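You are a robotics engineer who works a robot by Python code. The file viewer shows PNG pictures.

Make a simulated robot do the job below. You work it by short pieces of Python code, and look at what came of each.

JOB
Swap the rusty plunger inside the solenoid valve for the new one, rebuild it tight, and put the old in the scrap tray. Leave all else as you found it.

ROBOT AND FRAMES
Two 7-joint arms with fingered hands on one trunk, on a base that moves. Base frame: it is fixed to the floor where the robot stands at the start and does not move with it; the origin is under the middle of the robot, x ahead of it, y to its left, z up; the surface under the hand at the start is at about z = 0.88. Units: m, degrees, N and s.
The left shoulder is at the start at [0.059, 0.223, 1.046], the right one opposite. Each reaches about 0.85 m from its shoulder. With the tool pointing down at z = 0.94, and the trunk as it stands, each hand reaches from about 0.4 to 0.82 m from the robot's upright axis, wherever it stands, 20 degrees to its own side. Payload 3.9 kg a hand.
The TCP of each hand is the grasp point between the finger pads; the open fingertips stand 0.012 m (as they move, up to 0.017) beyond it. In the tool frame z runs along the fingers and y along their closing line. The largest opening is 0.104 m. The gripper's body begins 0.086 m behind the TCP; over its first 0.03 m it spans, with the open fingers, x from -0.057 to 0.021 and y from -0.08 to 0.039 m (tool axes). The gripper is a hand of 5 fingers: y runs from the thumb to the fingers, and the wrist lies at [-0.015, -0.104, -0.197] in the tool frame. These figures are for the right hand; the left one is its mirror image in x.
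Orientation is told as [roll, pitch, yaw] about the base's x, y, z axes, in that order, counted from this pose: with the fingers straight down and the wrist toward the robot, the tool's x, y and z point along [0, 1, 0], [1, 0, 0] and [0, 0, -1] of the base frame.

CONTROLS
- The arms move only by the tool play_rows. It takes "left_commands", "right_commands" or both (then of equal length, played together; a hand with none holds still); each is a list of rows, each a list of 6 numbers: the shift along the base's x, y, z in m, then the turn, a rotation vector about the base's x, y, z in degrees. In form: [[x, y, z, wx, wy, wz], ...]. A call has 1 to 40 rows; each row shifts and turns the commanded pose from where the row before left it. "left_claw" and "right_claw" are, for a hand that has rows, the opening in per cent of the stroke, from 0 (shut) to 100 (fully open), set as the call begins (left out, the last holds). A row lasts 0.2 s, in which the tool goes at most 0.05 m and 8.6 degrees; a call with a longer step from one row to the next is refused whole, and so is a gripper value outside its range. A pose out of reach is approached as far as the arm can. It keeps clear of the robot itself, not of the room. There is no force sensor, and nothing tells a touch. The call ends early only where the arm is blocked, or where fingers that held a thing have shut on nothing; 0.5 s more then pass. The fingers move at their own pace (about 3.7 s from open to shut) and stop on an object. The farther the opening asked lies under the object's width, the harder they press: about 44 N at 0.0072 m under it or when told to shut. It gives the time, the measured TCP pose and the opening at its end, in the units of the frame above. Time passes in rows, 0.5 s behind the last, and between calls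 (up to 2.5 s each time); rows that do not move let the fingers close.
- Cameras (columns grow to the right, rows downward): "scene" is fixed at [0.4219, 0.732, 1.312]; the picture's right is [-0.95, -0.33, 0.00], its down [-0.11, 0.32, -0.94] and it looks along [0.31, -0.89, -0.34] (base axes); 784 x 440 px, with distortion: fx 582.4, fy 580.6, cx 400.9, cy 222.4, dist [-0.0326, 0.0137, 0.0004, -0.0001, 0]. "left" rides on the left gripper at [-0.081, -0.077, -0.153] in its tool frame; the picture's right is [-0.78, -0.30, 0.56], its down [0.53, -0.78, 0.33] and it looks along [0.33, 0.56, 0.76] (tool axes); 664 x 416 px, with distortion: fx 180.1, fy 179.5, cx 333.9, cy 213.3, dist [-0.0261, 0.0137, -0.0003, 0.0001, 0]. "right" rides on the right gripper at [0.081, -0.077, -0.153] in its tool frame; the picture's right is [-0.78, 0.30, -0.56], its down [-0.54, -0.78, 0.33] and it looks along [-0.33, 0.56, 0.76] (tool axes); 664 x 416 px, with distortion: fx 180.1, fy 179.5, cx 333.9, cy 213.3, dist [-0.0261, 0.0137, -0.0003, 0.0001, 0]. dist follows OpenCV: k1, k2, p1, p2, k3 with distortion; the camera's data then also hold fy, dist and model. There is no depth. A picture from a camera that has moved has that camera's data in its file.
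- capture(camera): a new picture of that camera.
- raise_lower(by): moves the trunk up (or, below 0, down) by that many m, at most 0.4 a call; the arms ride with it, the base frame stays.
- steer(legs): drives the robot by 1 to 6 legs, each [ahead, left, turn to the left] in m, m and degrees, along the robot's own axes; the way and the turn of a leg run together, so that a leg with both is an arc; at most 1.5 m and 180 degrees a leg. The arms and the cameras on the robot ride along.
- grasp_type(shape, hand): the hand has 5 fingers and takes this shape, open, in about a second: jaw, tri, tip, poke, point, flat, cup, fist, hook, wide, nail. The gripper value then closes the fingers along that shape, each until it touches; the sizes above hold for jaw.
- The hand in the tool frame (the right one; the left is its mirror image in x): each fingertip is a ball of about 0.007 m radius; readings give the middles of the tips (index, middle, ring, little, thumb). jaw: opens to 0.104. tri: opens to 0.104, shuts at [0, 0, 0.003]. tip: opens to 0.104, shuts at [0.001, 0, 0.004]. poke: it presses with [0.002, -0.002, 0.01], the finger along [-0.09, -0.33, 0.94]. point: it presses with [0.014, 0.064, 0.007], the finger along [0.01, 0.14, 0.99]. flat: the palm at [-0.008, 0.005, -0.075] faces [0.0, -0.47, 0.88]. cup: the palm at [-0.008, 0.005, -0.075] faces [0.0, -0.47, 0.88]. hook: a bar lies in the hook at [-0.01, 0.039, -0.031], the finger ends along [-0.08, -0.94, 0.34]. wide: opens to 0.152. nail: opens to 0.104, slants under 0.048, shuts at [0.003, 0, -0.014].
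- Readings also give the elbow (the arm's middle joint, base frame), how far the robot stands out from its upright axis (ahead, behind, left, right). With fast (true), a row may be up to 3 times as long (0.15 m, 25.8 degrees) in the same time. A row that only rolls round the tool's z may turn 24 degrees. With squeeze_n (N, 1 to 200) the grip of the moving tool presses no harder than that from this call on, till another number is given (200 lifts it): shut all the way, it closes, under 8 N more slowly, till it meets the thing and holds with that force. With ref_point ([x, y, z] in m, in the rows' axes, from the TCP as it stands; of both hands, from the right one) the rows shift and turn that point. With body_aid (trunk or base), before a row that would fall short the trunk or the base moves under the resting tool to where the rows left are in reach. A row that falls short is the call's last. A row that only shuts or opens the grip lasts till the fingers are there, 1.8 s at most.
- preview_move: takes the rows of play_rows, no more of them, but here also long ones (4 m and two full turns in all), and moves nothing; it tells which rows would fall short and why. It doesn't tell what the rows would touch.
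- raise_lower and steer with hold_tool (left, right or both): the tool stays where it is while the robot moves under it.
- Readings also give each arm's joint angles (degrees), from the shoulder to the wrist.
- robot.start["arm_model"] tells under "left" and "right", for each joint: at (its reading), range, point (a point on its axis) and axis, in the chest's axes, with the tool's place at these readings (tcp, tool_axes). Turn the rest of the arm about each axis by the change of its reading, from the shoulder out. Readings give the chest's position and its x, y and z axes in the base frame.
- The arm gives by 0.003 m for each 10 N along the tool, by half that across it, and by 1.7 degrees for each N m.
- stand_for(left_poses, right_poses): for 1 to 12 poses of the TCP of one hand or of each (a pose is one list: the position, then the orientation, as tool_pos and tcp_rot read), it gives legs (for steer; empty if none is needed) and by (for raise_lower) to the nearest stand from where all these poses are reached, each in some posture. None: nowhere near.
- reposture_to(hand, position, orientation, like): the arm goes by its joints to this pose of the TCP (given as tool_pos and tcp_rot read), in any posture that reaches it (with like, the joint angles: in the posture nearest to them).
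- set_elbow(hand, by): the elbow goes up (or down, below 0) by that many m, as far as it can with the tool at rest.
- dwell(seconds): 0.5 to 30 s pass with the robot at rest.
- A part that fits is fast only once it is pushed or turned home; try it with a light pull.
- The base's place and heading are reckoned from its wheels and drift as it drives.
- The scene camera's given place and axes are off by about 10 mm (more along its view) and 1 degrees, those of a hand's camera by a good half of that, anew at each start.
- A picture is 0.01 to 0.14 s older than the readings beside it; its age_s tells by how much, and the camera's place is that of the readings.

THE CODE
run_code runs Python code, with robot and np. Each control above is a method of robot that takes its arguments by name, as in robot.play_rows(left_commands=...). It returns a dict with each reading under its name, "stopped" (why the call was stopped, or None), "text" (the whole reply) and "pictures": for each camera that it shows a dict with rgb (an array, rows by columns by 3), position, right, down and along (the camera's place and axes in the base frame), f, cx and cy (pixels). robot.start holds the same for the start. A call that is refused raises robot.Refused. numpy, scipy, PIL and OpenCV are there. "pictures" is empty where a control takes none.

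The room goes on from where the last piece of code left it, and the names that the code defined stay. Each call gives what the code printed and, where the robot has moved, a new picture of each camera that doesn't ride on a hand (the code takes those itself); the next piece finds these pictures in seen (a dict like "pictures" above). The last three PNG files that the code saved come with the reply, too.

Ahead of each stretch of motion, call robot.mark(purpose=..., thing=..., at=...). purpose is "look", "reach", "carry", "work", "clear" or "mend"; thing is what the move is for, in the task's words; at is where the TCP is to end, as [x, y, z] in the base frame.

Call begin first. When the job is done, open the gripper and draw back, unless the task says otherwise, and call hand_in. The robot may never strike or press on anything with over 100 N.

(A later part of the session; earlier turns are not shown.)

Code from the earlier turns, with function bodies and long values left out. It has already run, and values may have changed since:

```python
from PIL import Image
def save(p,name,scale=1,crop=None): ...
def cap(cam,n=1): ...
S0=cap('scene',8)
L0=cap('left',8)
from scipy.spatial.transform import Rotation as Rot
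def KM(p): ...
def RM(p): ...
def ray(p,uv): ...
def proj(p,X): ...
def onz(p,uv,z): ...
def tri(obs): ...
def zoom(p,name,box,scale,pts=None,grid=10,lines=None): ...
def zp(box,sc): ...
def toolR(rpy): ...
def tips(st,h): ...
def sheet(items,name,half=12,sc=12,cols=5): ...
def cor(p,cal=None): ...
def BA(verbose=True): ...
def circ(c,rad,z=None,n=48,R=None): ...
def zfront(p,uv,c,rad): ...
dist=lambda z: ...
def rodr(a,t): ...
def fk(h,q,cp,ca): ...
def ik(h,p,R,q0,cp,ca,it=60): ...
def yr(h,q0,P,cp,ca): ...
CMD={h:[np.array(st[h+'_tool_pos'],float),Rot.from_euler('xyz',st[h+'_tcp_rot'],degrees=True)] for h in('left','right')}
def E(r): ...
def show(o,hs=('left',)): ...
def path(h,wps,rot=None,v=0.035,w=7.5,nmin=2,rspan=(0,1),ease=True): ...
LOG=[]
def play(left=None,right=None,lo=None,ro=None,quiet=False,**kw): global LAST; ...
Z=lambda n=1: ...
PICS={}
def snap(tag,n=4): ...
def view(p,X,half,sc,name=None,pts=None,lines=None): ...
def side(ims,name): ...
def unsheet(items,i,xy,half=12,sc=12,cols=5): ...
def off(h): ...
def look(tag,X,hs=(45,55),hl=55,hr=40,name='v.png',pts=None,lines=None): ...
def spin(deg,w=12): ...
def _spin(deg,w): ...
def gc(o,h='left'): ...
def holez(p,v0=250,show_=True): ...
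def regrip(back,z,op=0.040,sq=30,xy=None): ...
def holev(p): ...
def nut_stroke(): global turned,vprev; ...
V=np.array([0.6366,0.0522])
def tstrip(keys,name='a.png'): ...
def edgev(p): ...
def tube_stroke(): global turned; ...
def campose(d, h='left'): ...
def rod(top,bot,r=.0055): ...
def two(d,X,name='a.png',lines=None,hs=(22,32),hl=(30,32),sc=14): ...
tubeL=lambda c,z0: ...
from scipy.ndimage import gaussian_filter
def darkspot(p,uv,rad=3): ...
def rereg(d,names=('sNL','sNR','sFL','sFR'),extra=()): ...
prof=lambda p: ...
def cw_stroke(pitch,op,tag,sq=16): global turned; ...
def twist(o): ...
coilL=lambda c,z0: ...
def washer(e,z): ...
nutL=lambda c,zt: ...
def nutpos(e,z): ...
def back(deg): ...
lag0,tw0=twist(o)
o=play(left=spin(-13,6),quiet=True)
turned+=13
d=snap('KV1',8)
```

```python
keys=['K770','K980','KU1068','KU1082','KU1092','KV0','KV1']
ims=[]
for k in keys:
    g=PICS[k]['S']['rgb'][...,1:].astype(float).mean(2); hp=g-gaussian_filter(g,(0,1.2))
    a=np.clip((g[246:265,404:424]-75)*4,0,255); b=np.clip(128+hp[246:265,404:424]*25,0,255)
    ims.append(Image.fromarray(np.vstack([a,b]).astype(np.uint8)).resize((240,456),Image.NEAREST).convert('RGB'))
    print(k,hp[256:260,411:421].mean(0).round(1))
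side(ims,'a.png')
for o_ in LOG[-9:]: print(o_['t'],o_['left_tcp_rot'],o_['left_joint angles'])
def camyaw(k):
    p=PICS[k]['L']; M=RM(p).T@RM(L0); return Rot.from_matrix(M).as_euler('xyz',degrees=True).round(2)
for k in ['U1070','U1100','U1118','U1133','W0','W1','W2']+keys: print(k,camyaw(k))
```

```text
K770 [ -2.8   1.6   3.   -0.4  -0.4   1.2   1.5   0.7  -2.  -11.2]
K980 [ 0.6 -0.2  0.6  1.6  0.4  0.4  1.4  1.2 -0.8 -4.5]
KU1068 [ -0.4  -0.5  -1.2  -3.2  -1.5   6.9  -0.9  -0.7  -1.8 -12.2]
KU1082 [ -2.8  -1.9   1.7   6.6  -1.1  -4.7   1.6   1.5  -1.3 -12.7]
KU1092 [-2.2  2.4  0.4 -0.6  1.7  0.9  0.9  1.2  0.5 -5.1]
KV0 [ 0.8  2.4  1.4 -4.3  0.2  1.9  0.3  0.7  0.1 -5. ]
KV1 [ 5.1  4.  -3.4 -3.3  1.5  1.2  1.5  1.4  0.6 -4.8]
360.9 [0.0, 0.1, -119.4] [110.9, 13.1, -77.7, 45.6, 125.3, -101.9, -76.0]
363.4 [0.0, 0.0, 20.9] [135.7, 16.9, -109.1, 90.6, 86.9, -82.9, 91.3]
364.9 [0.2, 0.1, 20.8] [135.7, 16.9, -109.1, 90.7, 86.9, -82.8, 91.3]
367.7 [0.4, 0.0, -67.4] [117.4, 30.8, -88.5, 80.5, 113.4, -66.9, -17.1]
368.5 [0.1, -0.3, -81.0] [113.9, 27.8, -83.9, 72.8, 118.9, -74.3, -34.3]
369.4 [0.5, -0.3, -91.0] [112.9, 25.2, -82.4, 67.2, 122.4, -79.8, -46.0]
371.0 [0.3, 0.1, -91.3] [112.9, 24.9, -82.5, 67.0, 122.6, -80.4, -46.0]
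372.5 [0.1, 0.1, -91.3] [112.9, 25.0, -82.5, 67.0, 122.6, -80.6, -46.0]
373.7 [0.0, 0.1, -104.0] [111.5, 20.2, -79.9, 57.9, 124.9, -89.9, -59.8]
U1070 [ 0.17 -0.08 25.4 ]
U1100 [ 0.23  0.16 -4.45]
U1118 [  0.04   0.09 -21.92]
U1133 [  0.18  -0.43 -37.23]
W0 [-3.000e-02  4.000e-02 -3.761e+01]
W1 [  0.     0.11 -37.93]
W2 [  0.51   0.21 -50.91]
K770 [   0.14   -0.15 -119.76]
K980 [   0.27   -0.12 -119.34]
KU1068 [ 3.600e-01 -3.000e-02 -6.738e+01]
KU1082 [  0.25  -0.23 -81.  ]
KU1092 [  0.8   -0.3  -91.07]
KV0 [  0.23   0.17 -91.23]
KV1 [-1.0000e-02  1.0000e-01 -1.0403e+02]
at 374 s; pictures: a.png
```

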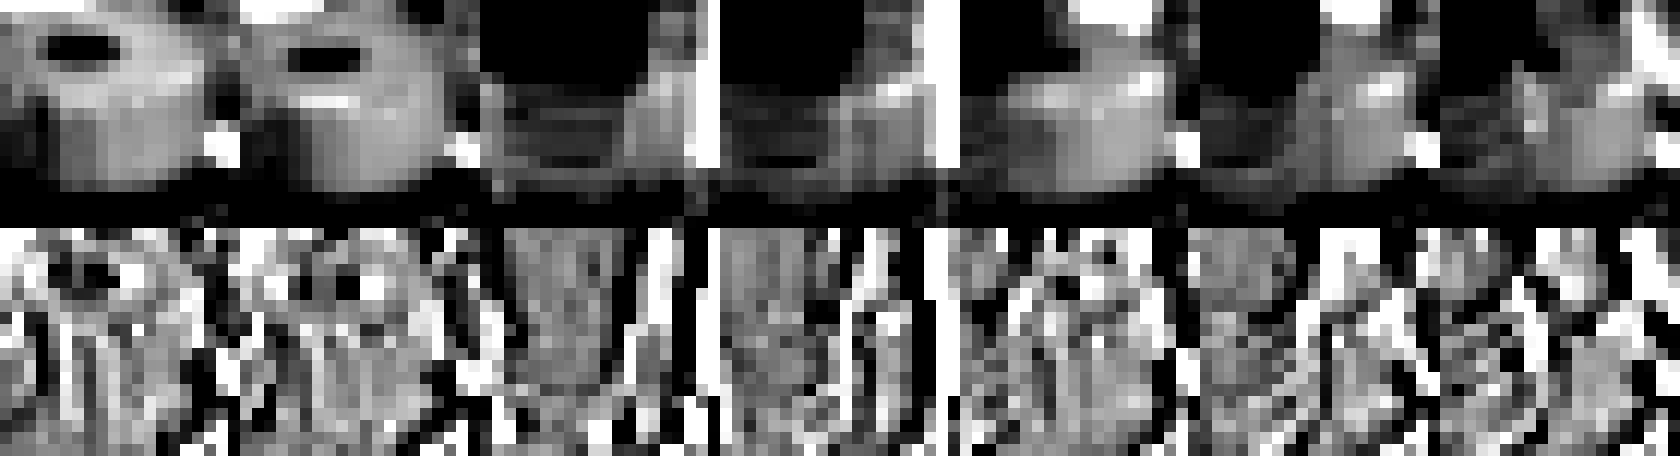

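```python
def angs(o):
    t=np.array(o['left_fingertips'])[[0,1,4]]
    A=2*(t[1:,:2]-t[0,:2]); b=(t[1:,:2]**2).sum(1)-(t[0,:2]**2).sum(); c=np.linalg.solve(A,b)
    q=t[:,:2]-c; q[2]*=-1; a=np.degrees(np.arctan2(q[:,0],q[:,1])); print('tip angles (+ = lagging)',a.round(0),(c*1000).round(1)); return a
angs(o)
for a in (9,9):
    o=play(left=spin(-a,5),quiet=True); turned+=a; lag,tw=twist(o); an=angs(o); d=snap('KV%d'%turned,4); print(camyaw('KV%d'%turned),holev(d['S']))
    if o['stopped'] or abs(tw)>7.5 or lag>1.6: break
two(d,np.r_[V,1.0],hs=(25,30),hl=(36,30),sc=10); print(holev(S0),holev(PICS['a']['S']))
```

```text
tip angles (+ = lagging) [-44.  24.  15.] [1.4 0.8]
turned 1114 yaw -114 lag 1.2 twist 3.1 [[-11.2, 13.6, 3.9], [8.6, 17.2, 4.0], [-4.4, -16.0, 2.8]] None
tip angles (+ = lagging) [-45.  24.  19.] [1.3 0.9]
[-1.2000e-01 -9.0000e-02 -1.1284e+02] 250.42631578947368
turned 1123 yaw -123 lag 1.1 twist 2.5 [[-11.2, 13.6, 3.9], [8.6, 17.2, 4.0], [-3.8, -17.2, 3.1]] None
tip angles (+ = lagging) [-44.  23.  17.] [1.4 0.3]
[   0.34    0.16 -121.87] 250.4816513761468
250.43795620437956 238.1315789473684
at 375 s; pictures: scene, a.png
```

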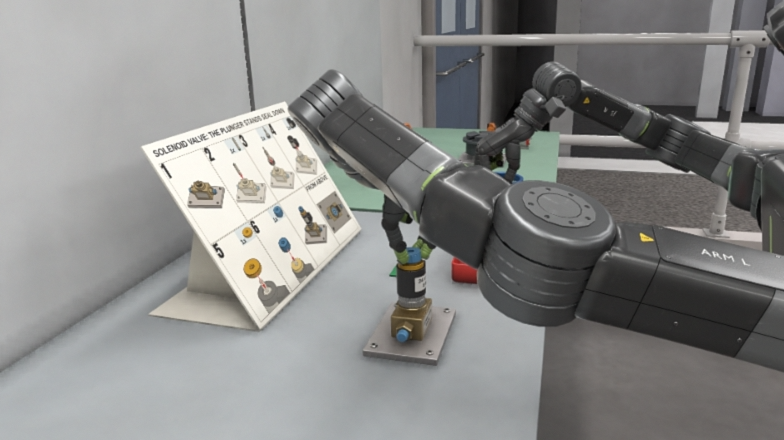

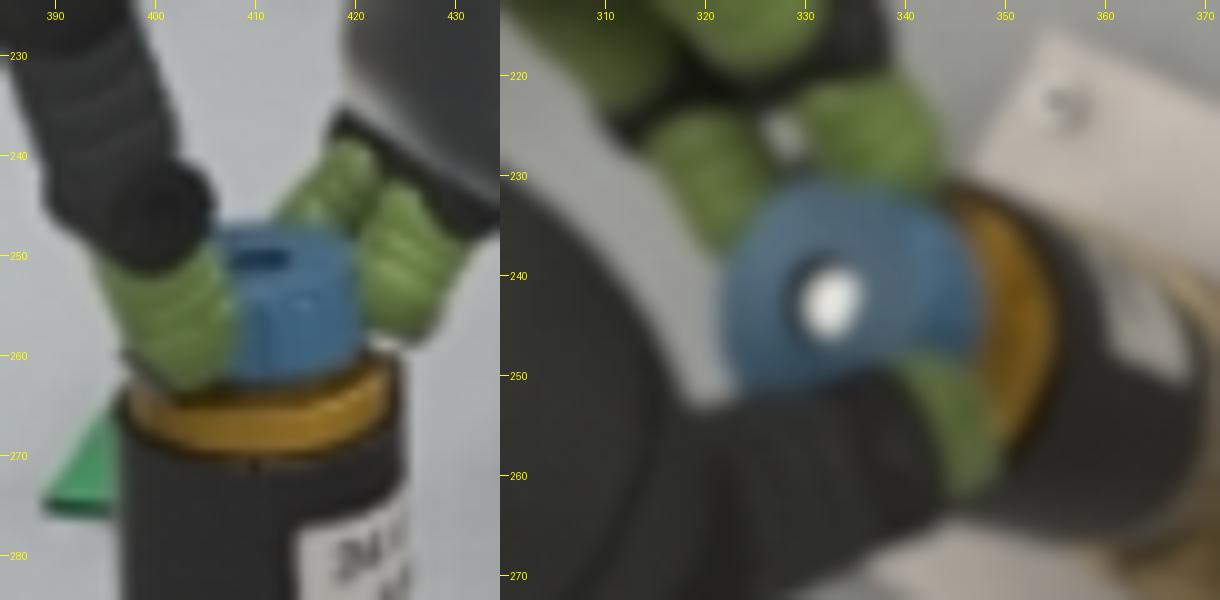

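```python
keys=['K980','KU1092','KV0','KV1','KV1114','KV1123']
ims=[]
for k in keys:
    g=PICS[k]['S']['rgb'].astype(float).mean(2); hp=g-gaussian_filter(g,1.2)
    a=np.clip((g[248:264,406:423]-60)*4,0,255); b=np.clip(128+hp[248:264,406:423]*18,0,255)
    ims.append(Image.fromarray(np.vstack([a,b]).astype(np.uint8)).resize((17*16,32*16),Image.BICUBIC).convert('RGB'))
    gx=g-gaussian_filter(g,(0,1.0)); print(k,gx[256:261,409:420].mean(0).round(1))
side(ims,'a.png')
ims=[]
for k in keys:
    g=PICS[k]['L']['rgb'].astype(float).mean(2); hp=g-gaussian_filter(g,1.5)
    ims.append(Image.fromarray(np.clip(128+hp[226:260,330:352]*40,0,255).astype(np.uint8)).resize((22*12,34*12),Image.BICUBIC).convert('RGB'))
side(ims,'b.png')
```

```text
K980 [-1.8  2.8  0.2 -0.3  0.1  1.3  0.1  0.2  0.8  0.7 -0.7]
KU1092 [ 0.8 -2.4 -2.9  1.6  0.3 -0.8  1.2  0.5  0.4  0.6  0.2]
KV0 [-1.  -0.   0.6  2.7  1.8 -4.6 -0.4  0.9 -0.1  0.3  0.2]
KV1 [-0.7 -3.5  4.4  3.4 -3.2 -3.4  1.   0.5  0.7  0.5  0.3]
KV1114 [ 2.3  5.2 -4.  -3.7 -1.3  0.6  1.2  0.2  0.4  0.8  2.2]
KV1123 [ 0.3 -0.5 -3.1  1.   1.6 -0.4  1.   0.4 -0.1  1.2  1.7]
at 375 s; pictures: a.png, b.png
```

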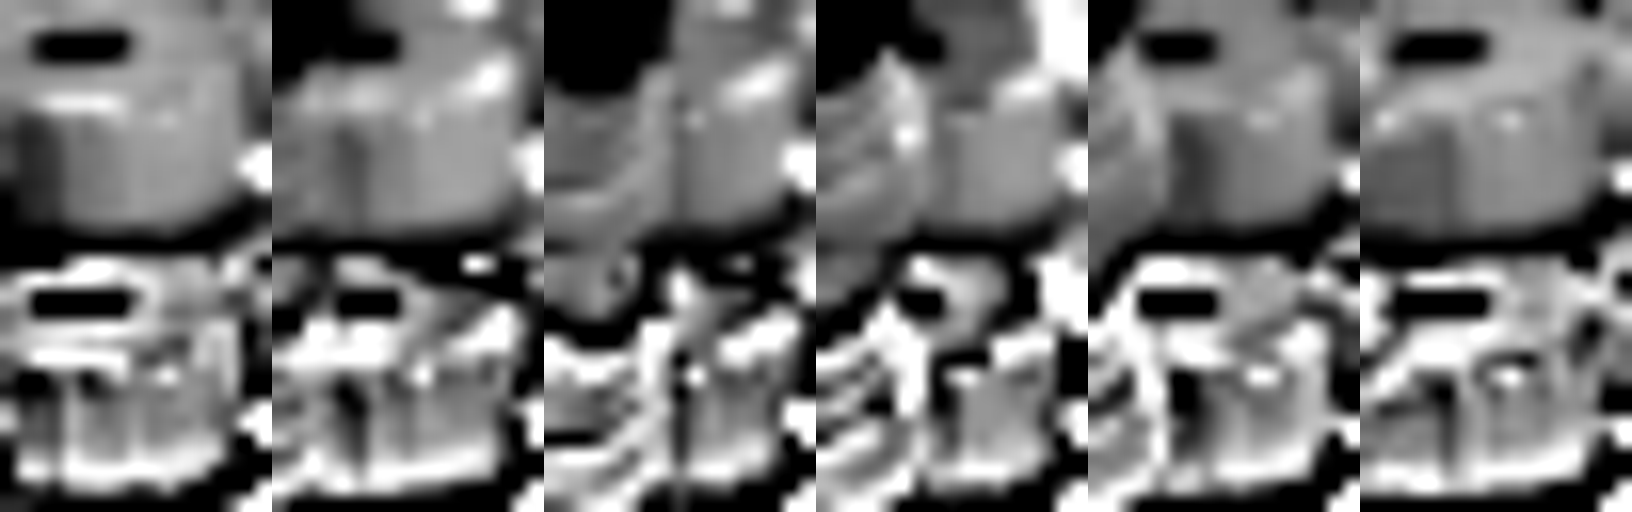

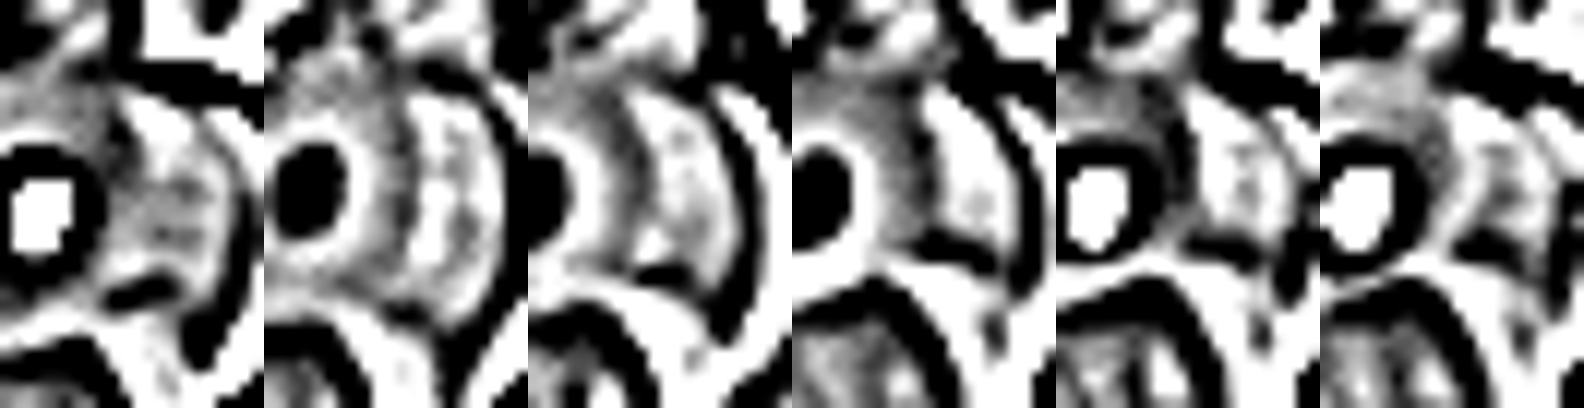

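```python
o=play(left=np.vstack([Z(1),spin(-10,4)]),lo=0,squeeze_n=44,quiet=True); turned+=10; lag,tw=twist(o); an=angs(o); d=snap('KV%d'%turned,8); print(camyaw('KV%d'%turned),holev(d['S']))
g=d['S']['rgb'].astype(float).mean(2); gx=g-gaussian_filter(g,(0,1.0)); print(gx[256:261,409:420].mean(0).round(1))
side([zoom(PICS[k]['S'],None,(394,240,428,274),14,grid=5) for k in ('KV1114','KV1123','KV1133')],'a.png')
```

```text
turned 1133 yaw -133 lag 0.9 twist 5.6 [[-10.1, 12.7, 2.7], [11.1, 17.2, 4.1], [-5.1, -14.6, 2.0]] None
tip angles (+ = lagging) [-49.  25.  29.] [3.4 1.1]
[  -0.24    0.2  -131.9 ] 250.55797101449275
[ 1.2 -0.6 -2.9  1.2  1.6  0.7  0.3  0.3  0.  -0.6 -0.7]
at 377 s; pictures: scene, a.png
```

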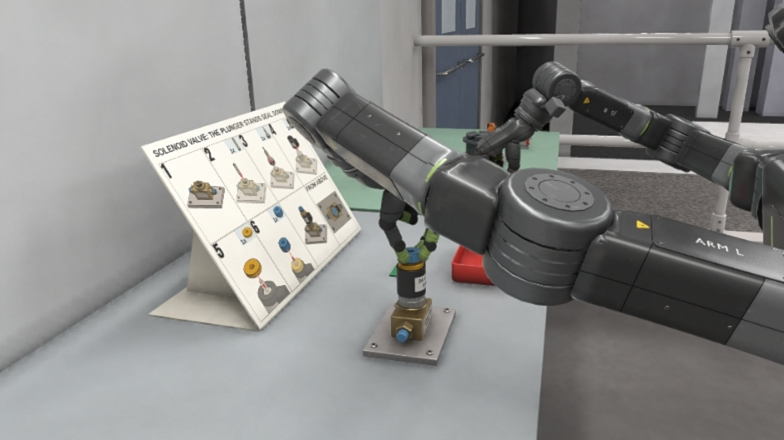

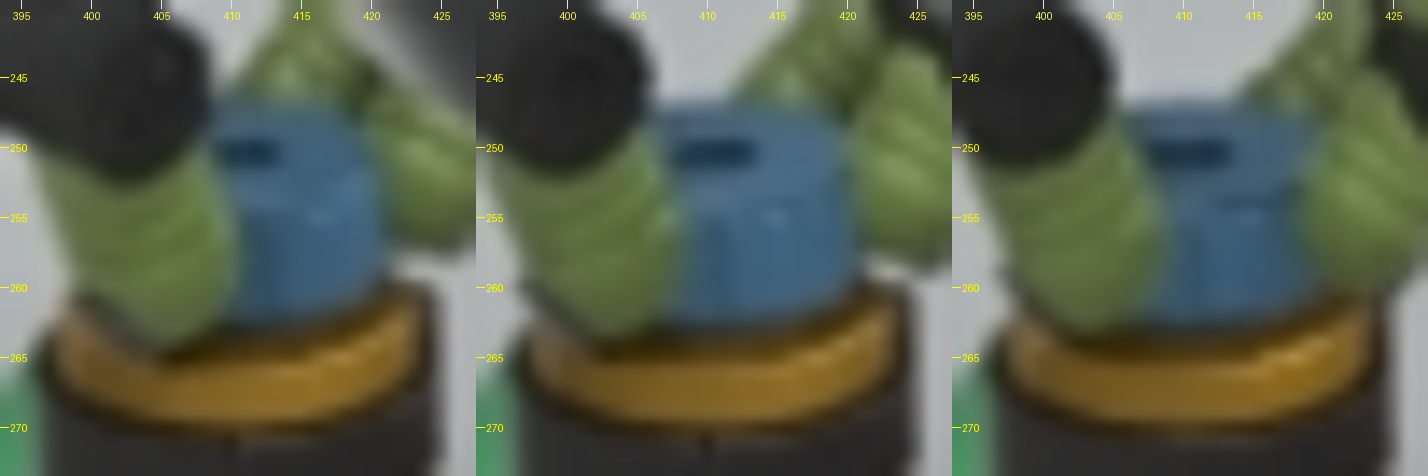

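```python
robot.mark(purpose='clear',thing='blue nut of the solenoid valve',at=[.60,.26,1.14])
o=play(left=Z(1),lo=.042,quiet=True)
c=CMD['left'][0].copy()
o=play(left=path('left',[np.r_[c[:2],1.06],[.60,.26,1.14]],0,v=.035,w=8.3,rspan=(.1,1)),lo=.104)
d=snap('fin1',8)
side([zoom(p,None,(385,238,440,325),9) for p in (S0,d['S'])],'a.png')
print(holev(S0),holev(d['S']))
for p in (S0,d['S']): print(p['rgb'][244:256,409:412,2].mean(1).round(), p['rgb'][258:266,406:415,2].mean(1).round(),edgev(p))
save(d['R'],'r.png',2)
Rv=cor(d['R']);Sc=cor(d['S'])
for a,b in [((203,127),(452,262.5)),((106,166),(521,267)),((223,259),(524,239)),((284,198),(464,235))]: print(tri([(Rv,a),(Sc,b)]))
X=np.array(o['right_tool_pos'])-[0,0,.02]; print(o['right_tool_pos'],o['right_opening'])
side([view(d['S'],X,25,12),view(d['R'],X,25,12)],'b.png')
```

```text
t 382.6 stopped None chest [0.0921, -0.0002, 1.0523] base [0.0706, 0.0044, 0.1]
left [0.6007, 0.2599, 1.1407] [0.0, 0.2, 0.6] open 0.0996 cmd [0.6  0.26 1.14] [0. 0. 0.] 
 tips [[-0.0084, 0.0589, 0.0026], [0.0086, 0.0592, 0.0043], [0.0241, -0.0067, -0.0556], [0.0367, -0.0083, -0.0622], [-0.0005, -0.0594, 0.0011]] 
 q [144.3, 49.4, -98.0, 90.9, 94.5, -87.8, 41.6]
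left joints allow a turn about the tool's z of [100.0, -100.0]
250.43795620437956 250.4619771863118
[178. 189. 192. 201. 214. 195. 109. 115. 188. 217. 214. 177.] [154. 153. 151. 144. 113.  65.  43.  37.] 307.83
[186. 192. 200. 206. 214. 199. 115. 118. 189. 219. 216. 178.] [150. 147. 144. 135. 106.  62.  47.  40.] 294.5
(array([ 0.62258912, -0.12688892,  0.91407463]), [0.0011, 0.0011])
(array([ 0.51597498, -0.13675915,  0.91636098]), [0.004, 0.004])
(array([ 0.52379198, -0.26794182,  0.91290819]), [0.0003, 0.0003])
(array([ 0.63345053, -0.26102656,  0.91193868]), [0.0004, 0.0004])
[0.5886, -0.3406, 0.9799] 0.0029
at 383 s; pictures: scene, a.png, r.png, b.png
```

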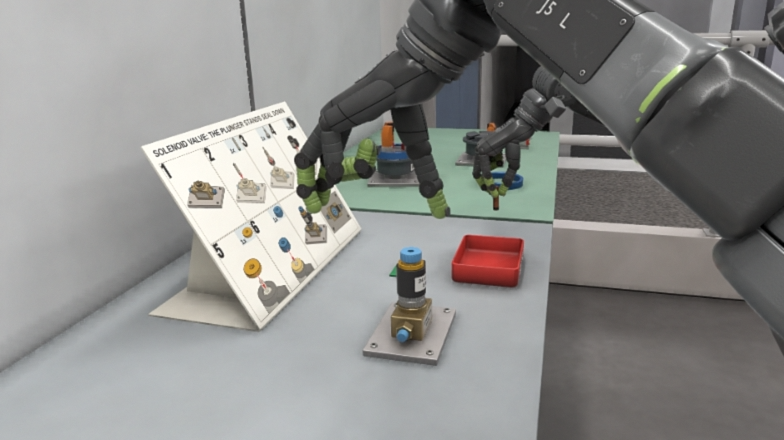

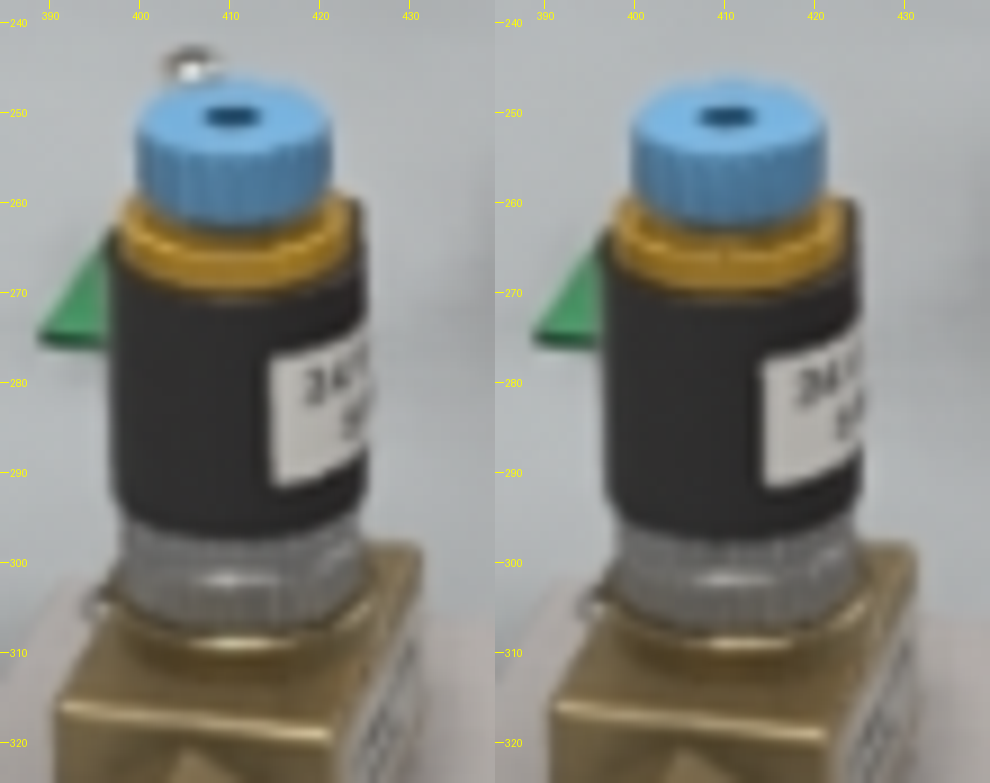

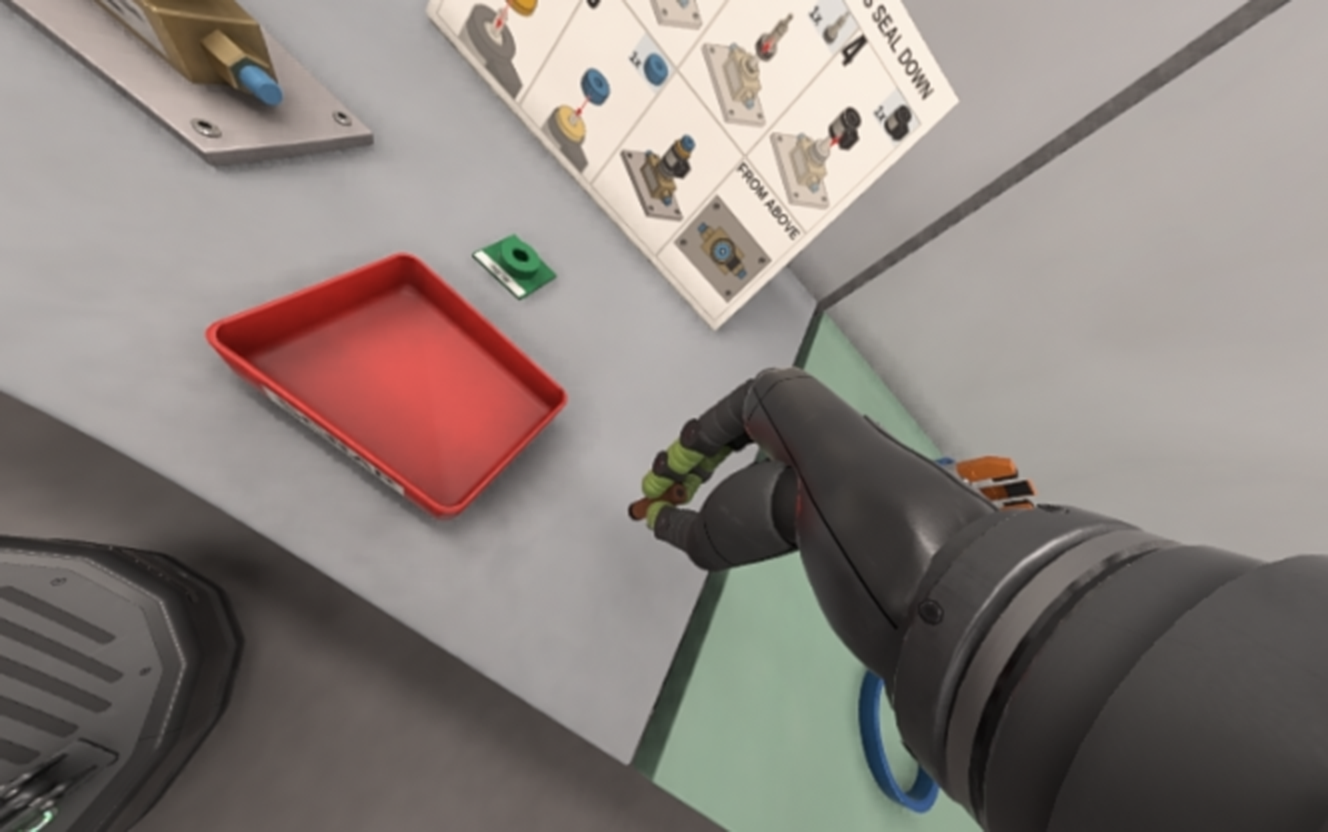

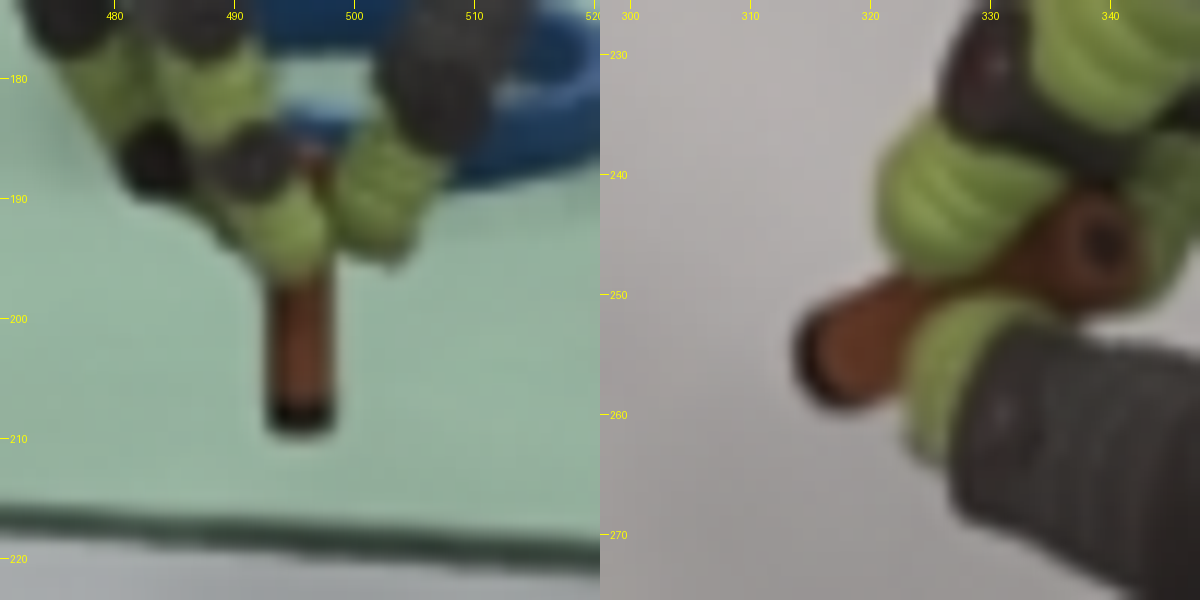

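```python
PS=np.array([.574,-.197])
robot.mark(purpose='carry',thing='rusty plunger',at=[PS[0],PS[1],.924])
CMD['right'][0]=np.array([.589,-.3404,.980])
rows=path('right',[np.r_[PS,.975],np.r_[PS,.929]],v=.028); rows=np.vstack([rows,[[0,0,-.003,0,0,0],[0,0,-.002,0,0,0]]])
pv=robot.preview_move(right_commands=rows.tolist())['text']; print(pv[:80])
if pv.startswith('every'):
    o=play(right=rows); gc(o,'right')
    d=snap('tr',4); X=np.r_[PS,.9]
    side([view(d['S'],X,(45,40),8),view(d['R'],X,(60,53),6)],'a.png')
```

```text
every row is in reach
right fingertips at the last pose, as now bent (base frame
t 385.2 stopped None chest [0.0921, 0.0011, 1.0516] base [0.0706, 0.0044, 0.1]
right [0.5726, -0.1971, 0.9248] [0.0, 0.2, 15.0] open 0.0029 cmd [ 0.574 -0.197  0.924] [ 0.  0. 15.] 
 tips [[0.009, 0.0043, 0.004], [-0.0092, 0.0093, 0.0032], [-0.0245, -0.0042, -0.0662], [-0.0373, -0.0061, -0.0707], [-0.0003, -0.0097, 0.0013]] 
 q [93.5, 56.2, -66.9, 119.0, -111.3, 81.6, -134.2]
right joints allow a turn about the tool's z of [330.0, -20.0]
grasp centre tool [-1.6  1.3] r 11.0 base [ 0.5742 -0.1983  0.922 ]
at 385 s; pictures: scene, a.png
```

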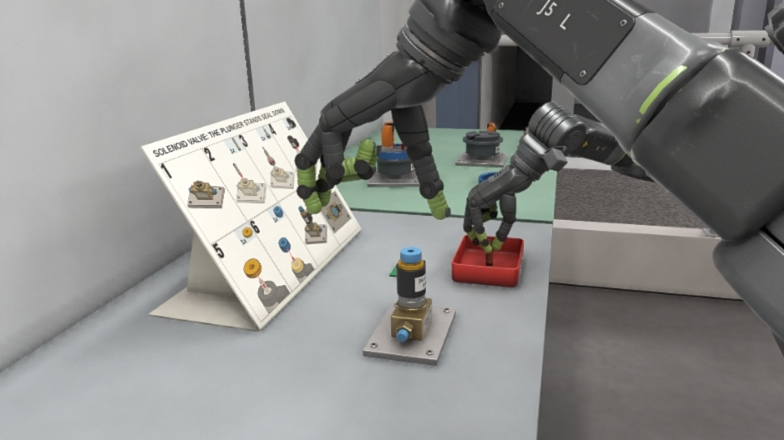

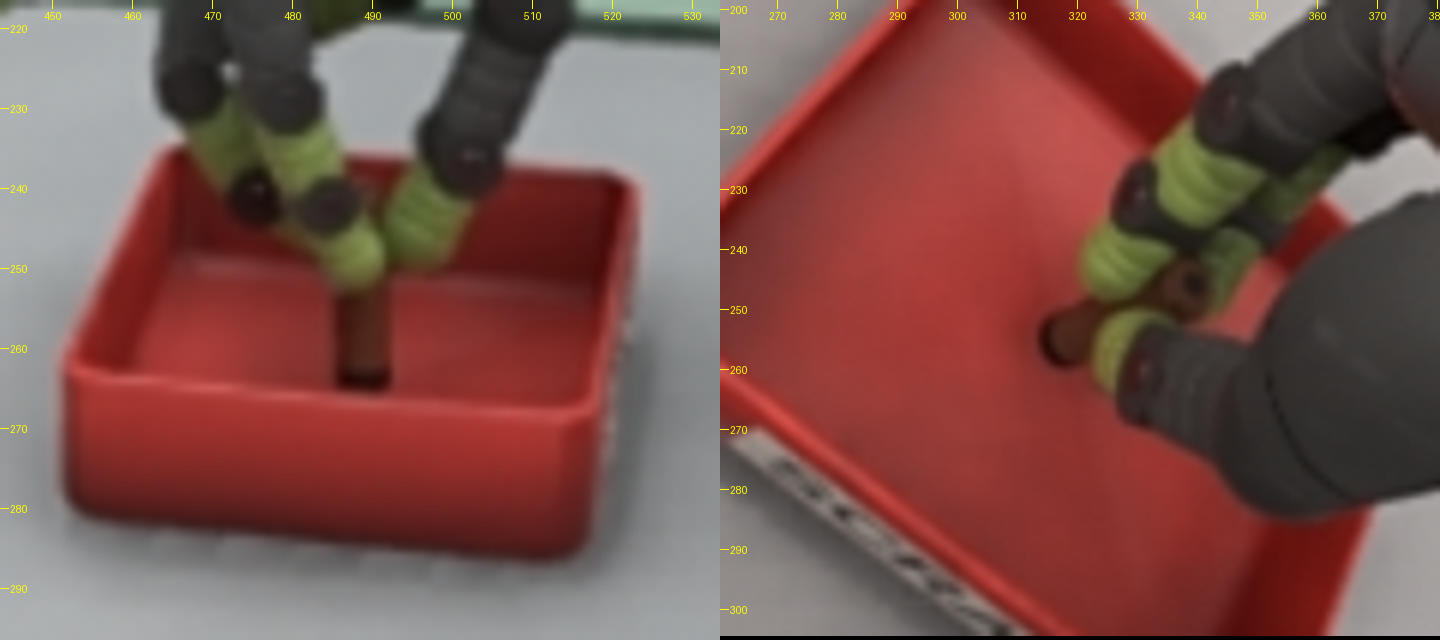

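```python
robot.mark(purpose='clear',thing='rusty plunger',at=[.574,-.197,1.11])
o=play(right=Z(1),ro=.026,quiet=True)
o=play(right=path('right',[np.r_[PS,1.11]],5,v=.022),ro=.104)
d=snap('fin2',6)
save(d['R'],'r.png',2); save(d['L'],'l.png',2)
side([zoom(p,None,(345,200,545,375),4,grid=0) for p in (S0,d['S'])],'a.png')
```

```text
t 389.6 stopped None chest [0.0918, -0.0003, 1.0526] base [0.0706, 0.0044, 0.1]
right [0.5744, -0.1967, 1.1116] [0.2, 0.2, 4.9] open 0.0978 cmd [ 0.574 -0.197  1.11 ] [0. 0. 5.] 
 tips [[0.0074, 0.0549, 0.004], [-0.0084, 0.0587, 0.004], [-0.0244, -0.007, -0.0557], [-0.0359, -0.0081, -0.0622], [0.0004, -0.0589, 0.0015]] 
 q [118.4, 44.7, -63.8, 101.6, -98.4, 102.7, -130.9]
right joints allow a turn about the tool's z of [110.0, -30.0]
at 390 s; pictures: scene, r.png, l.png, a.png
```

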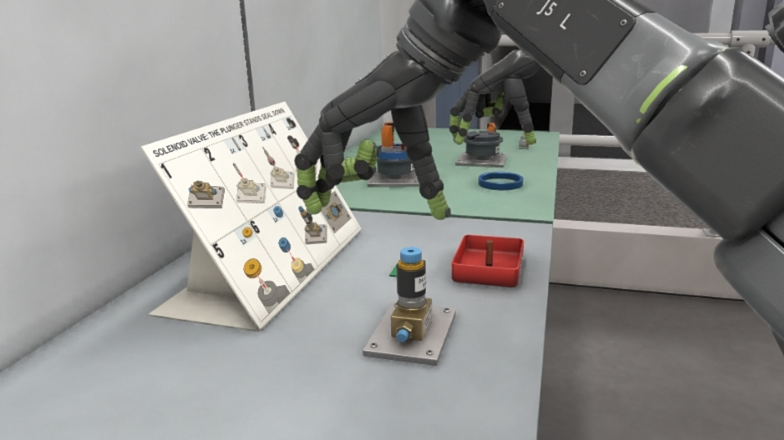

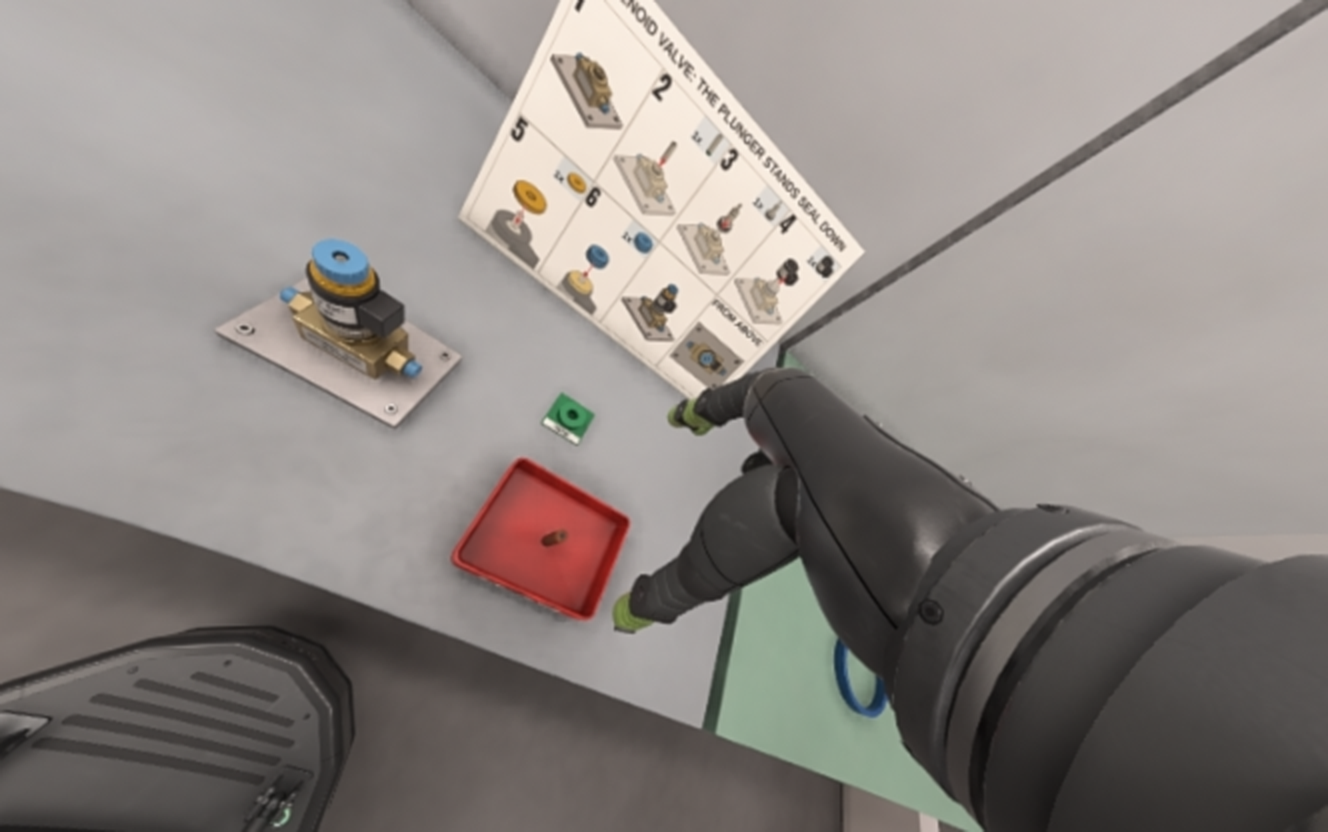

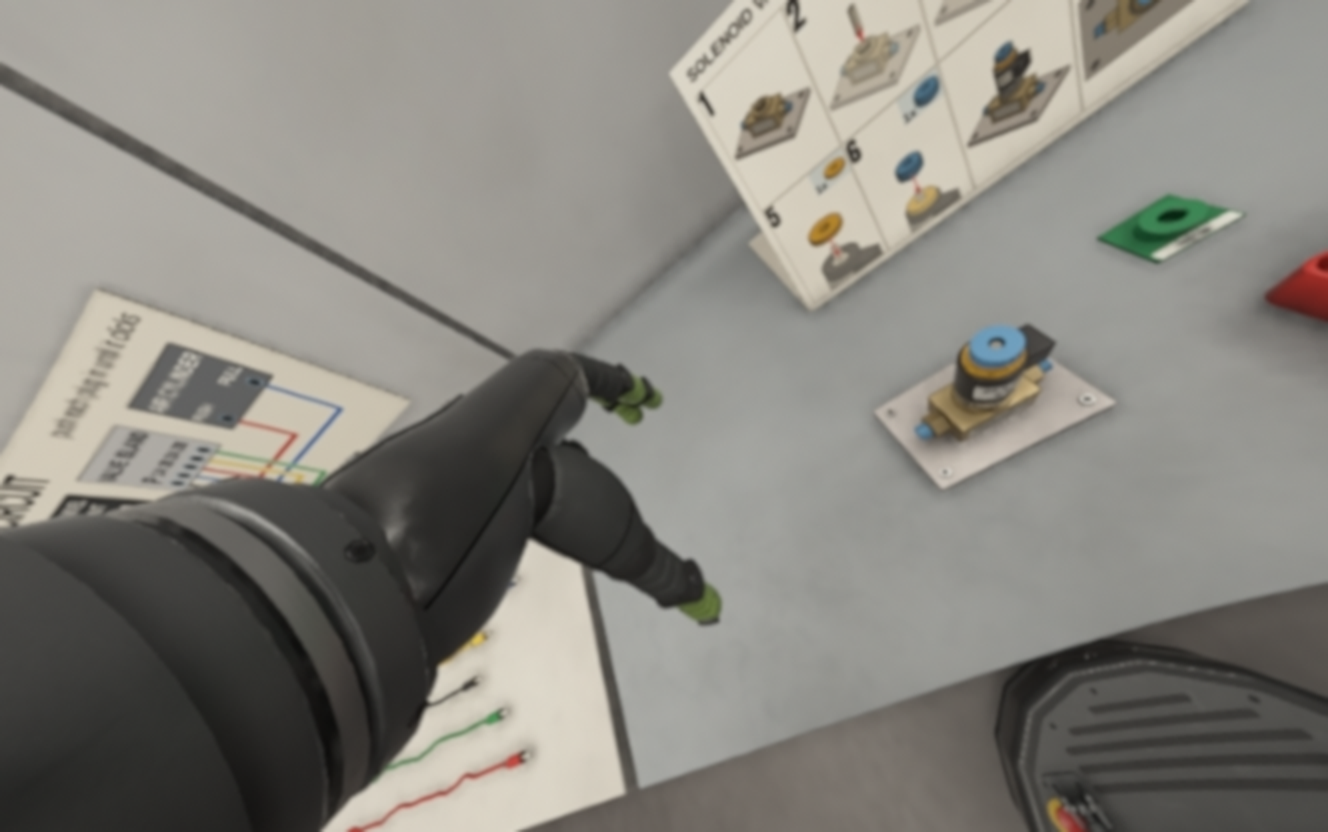

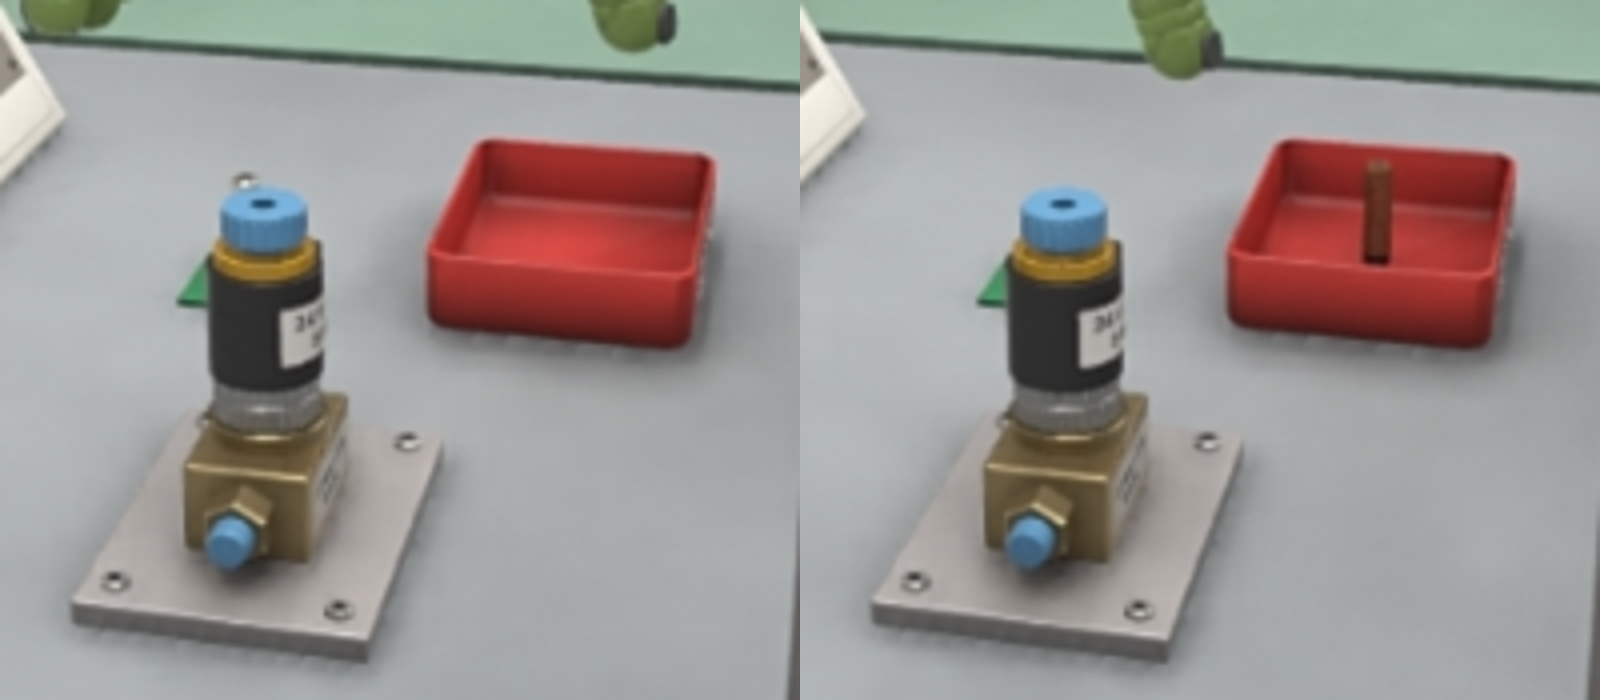

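Request:
hand_in()

```text
Handed in.
```

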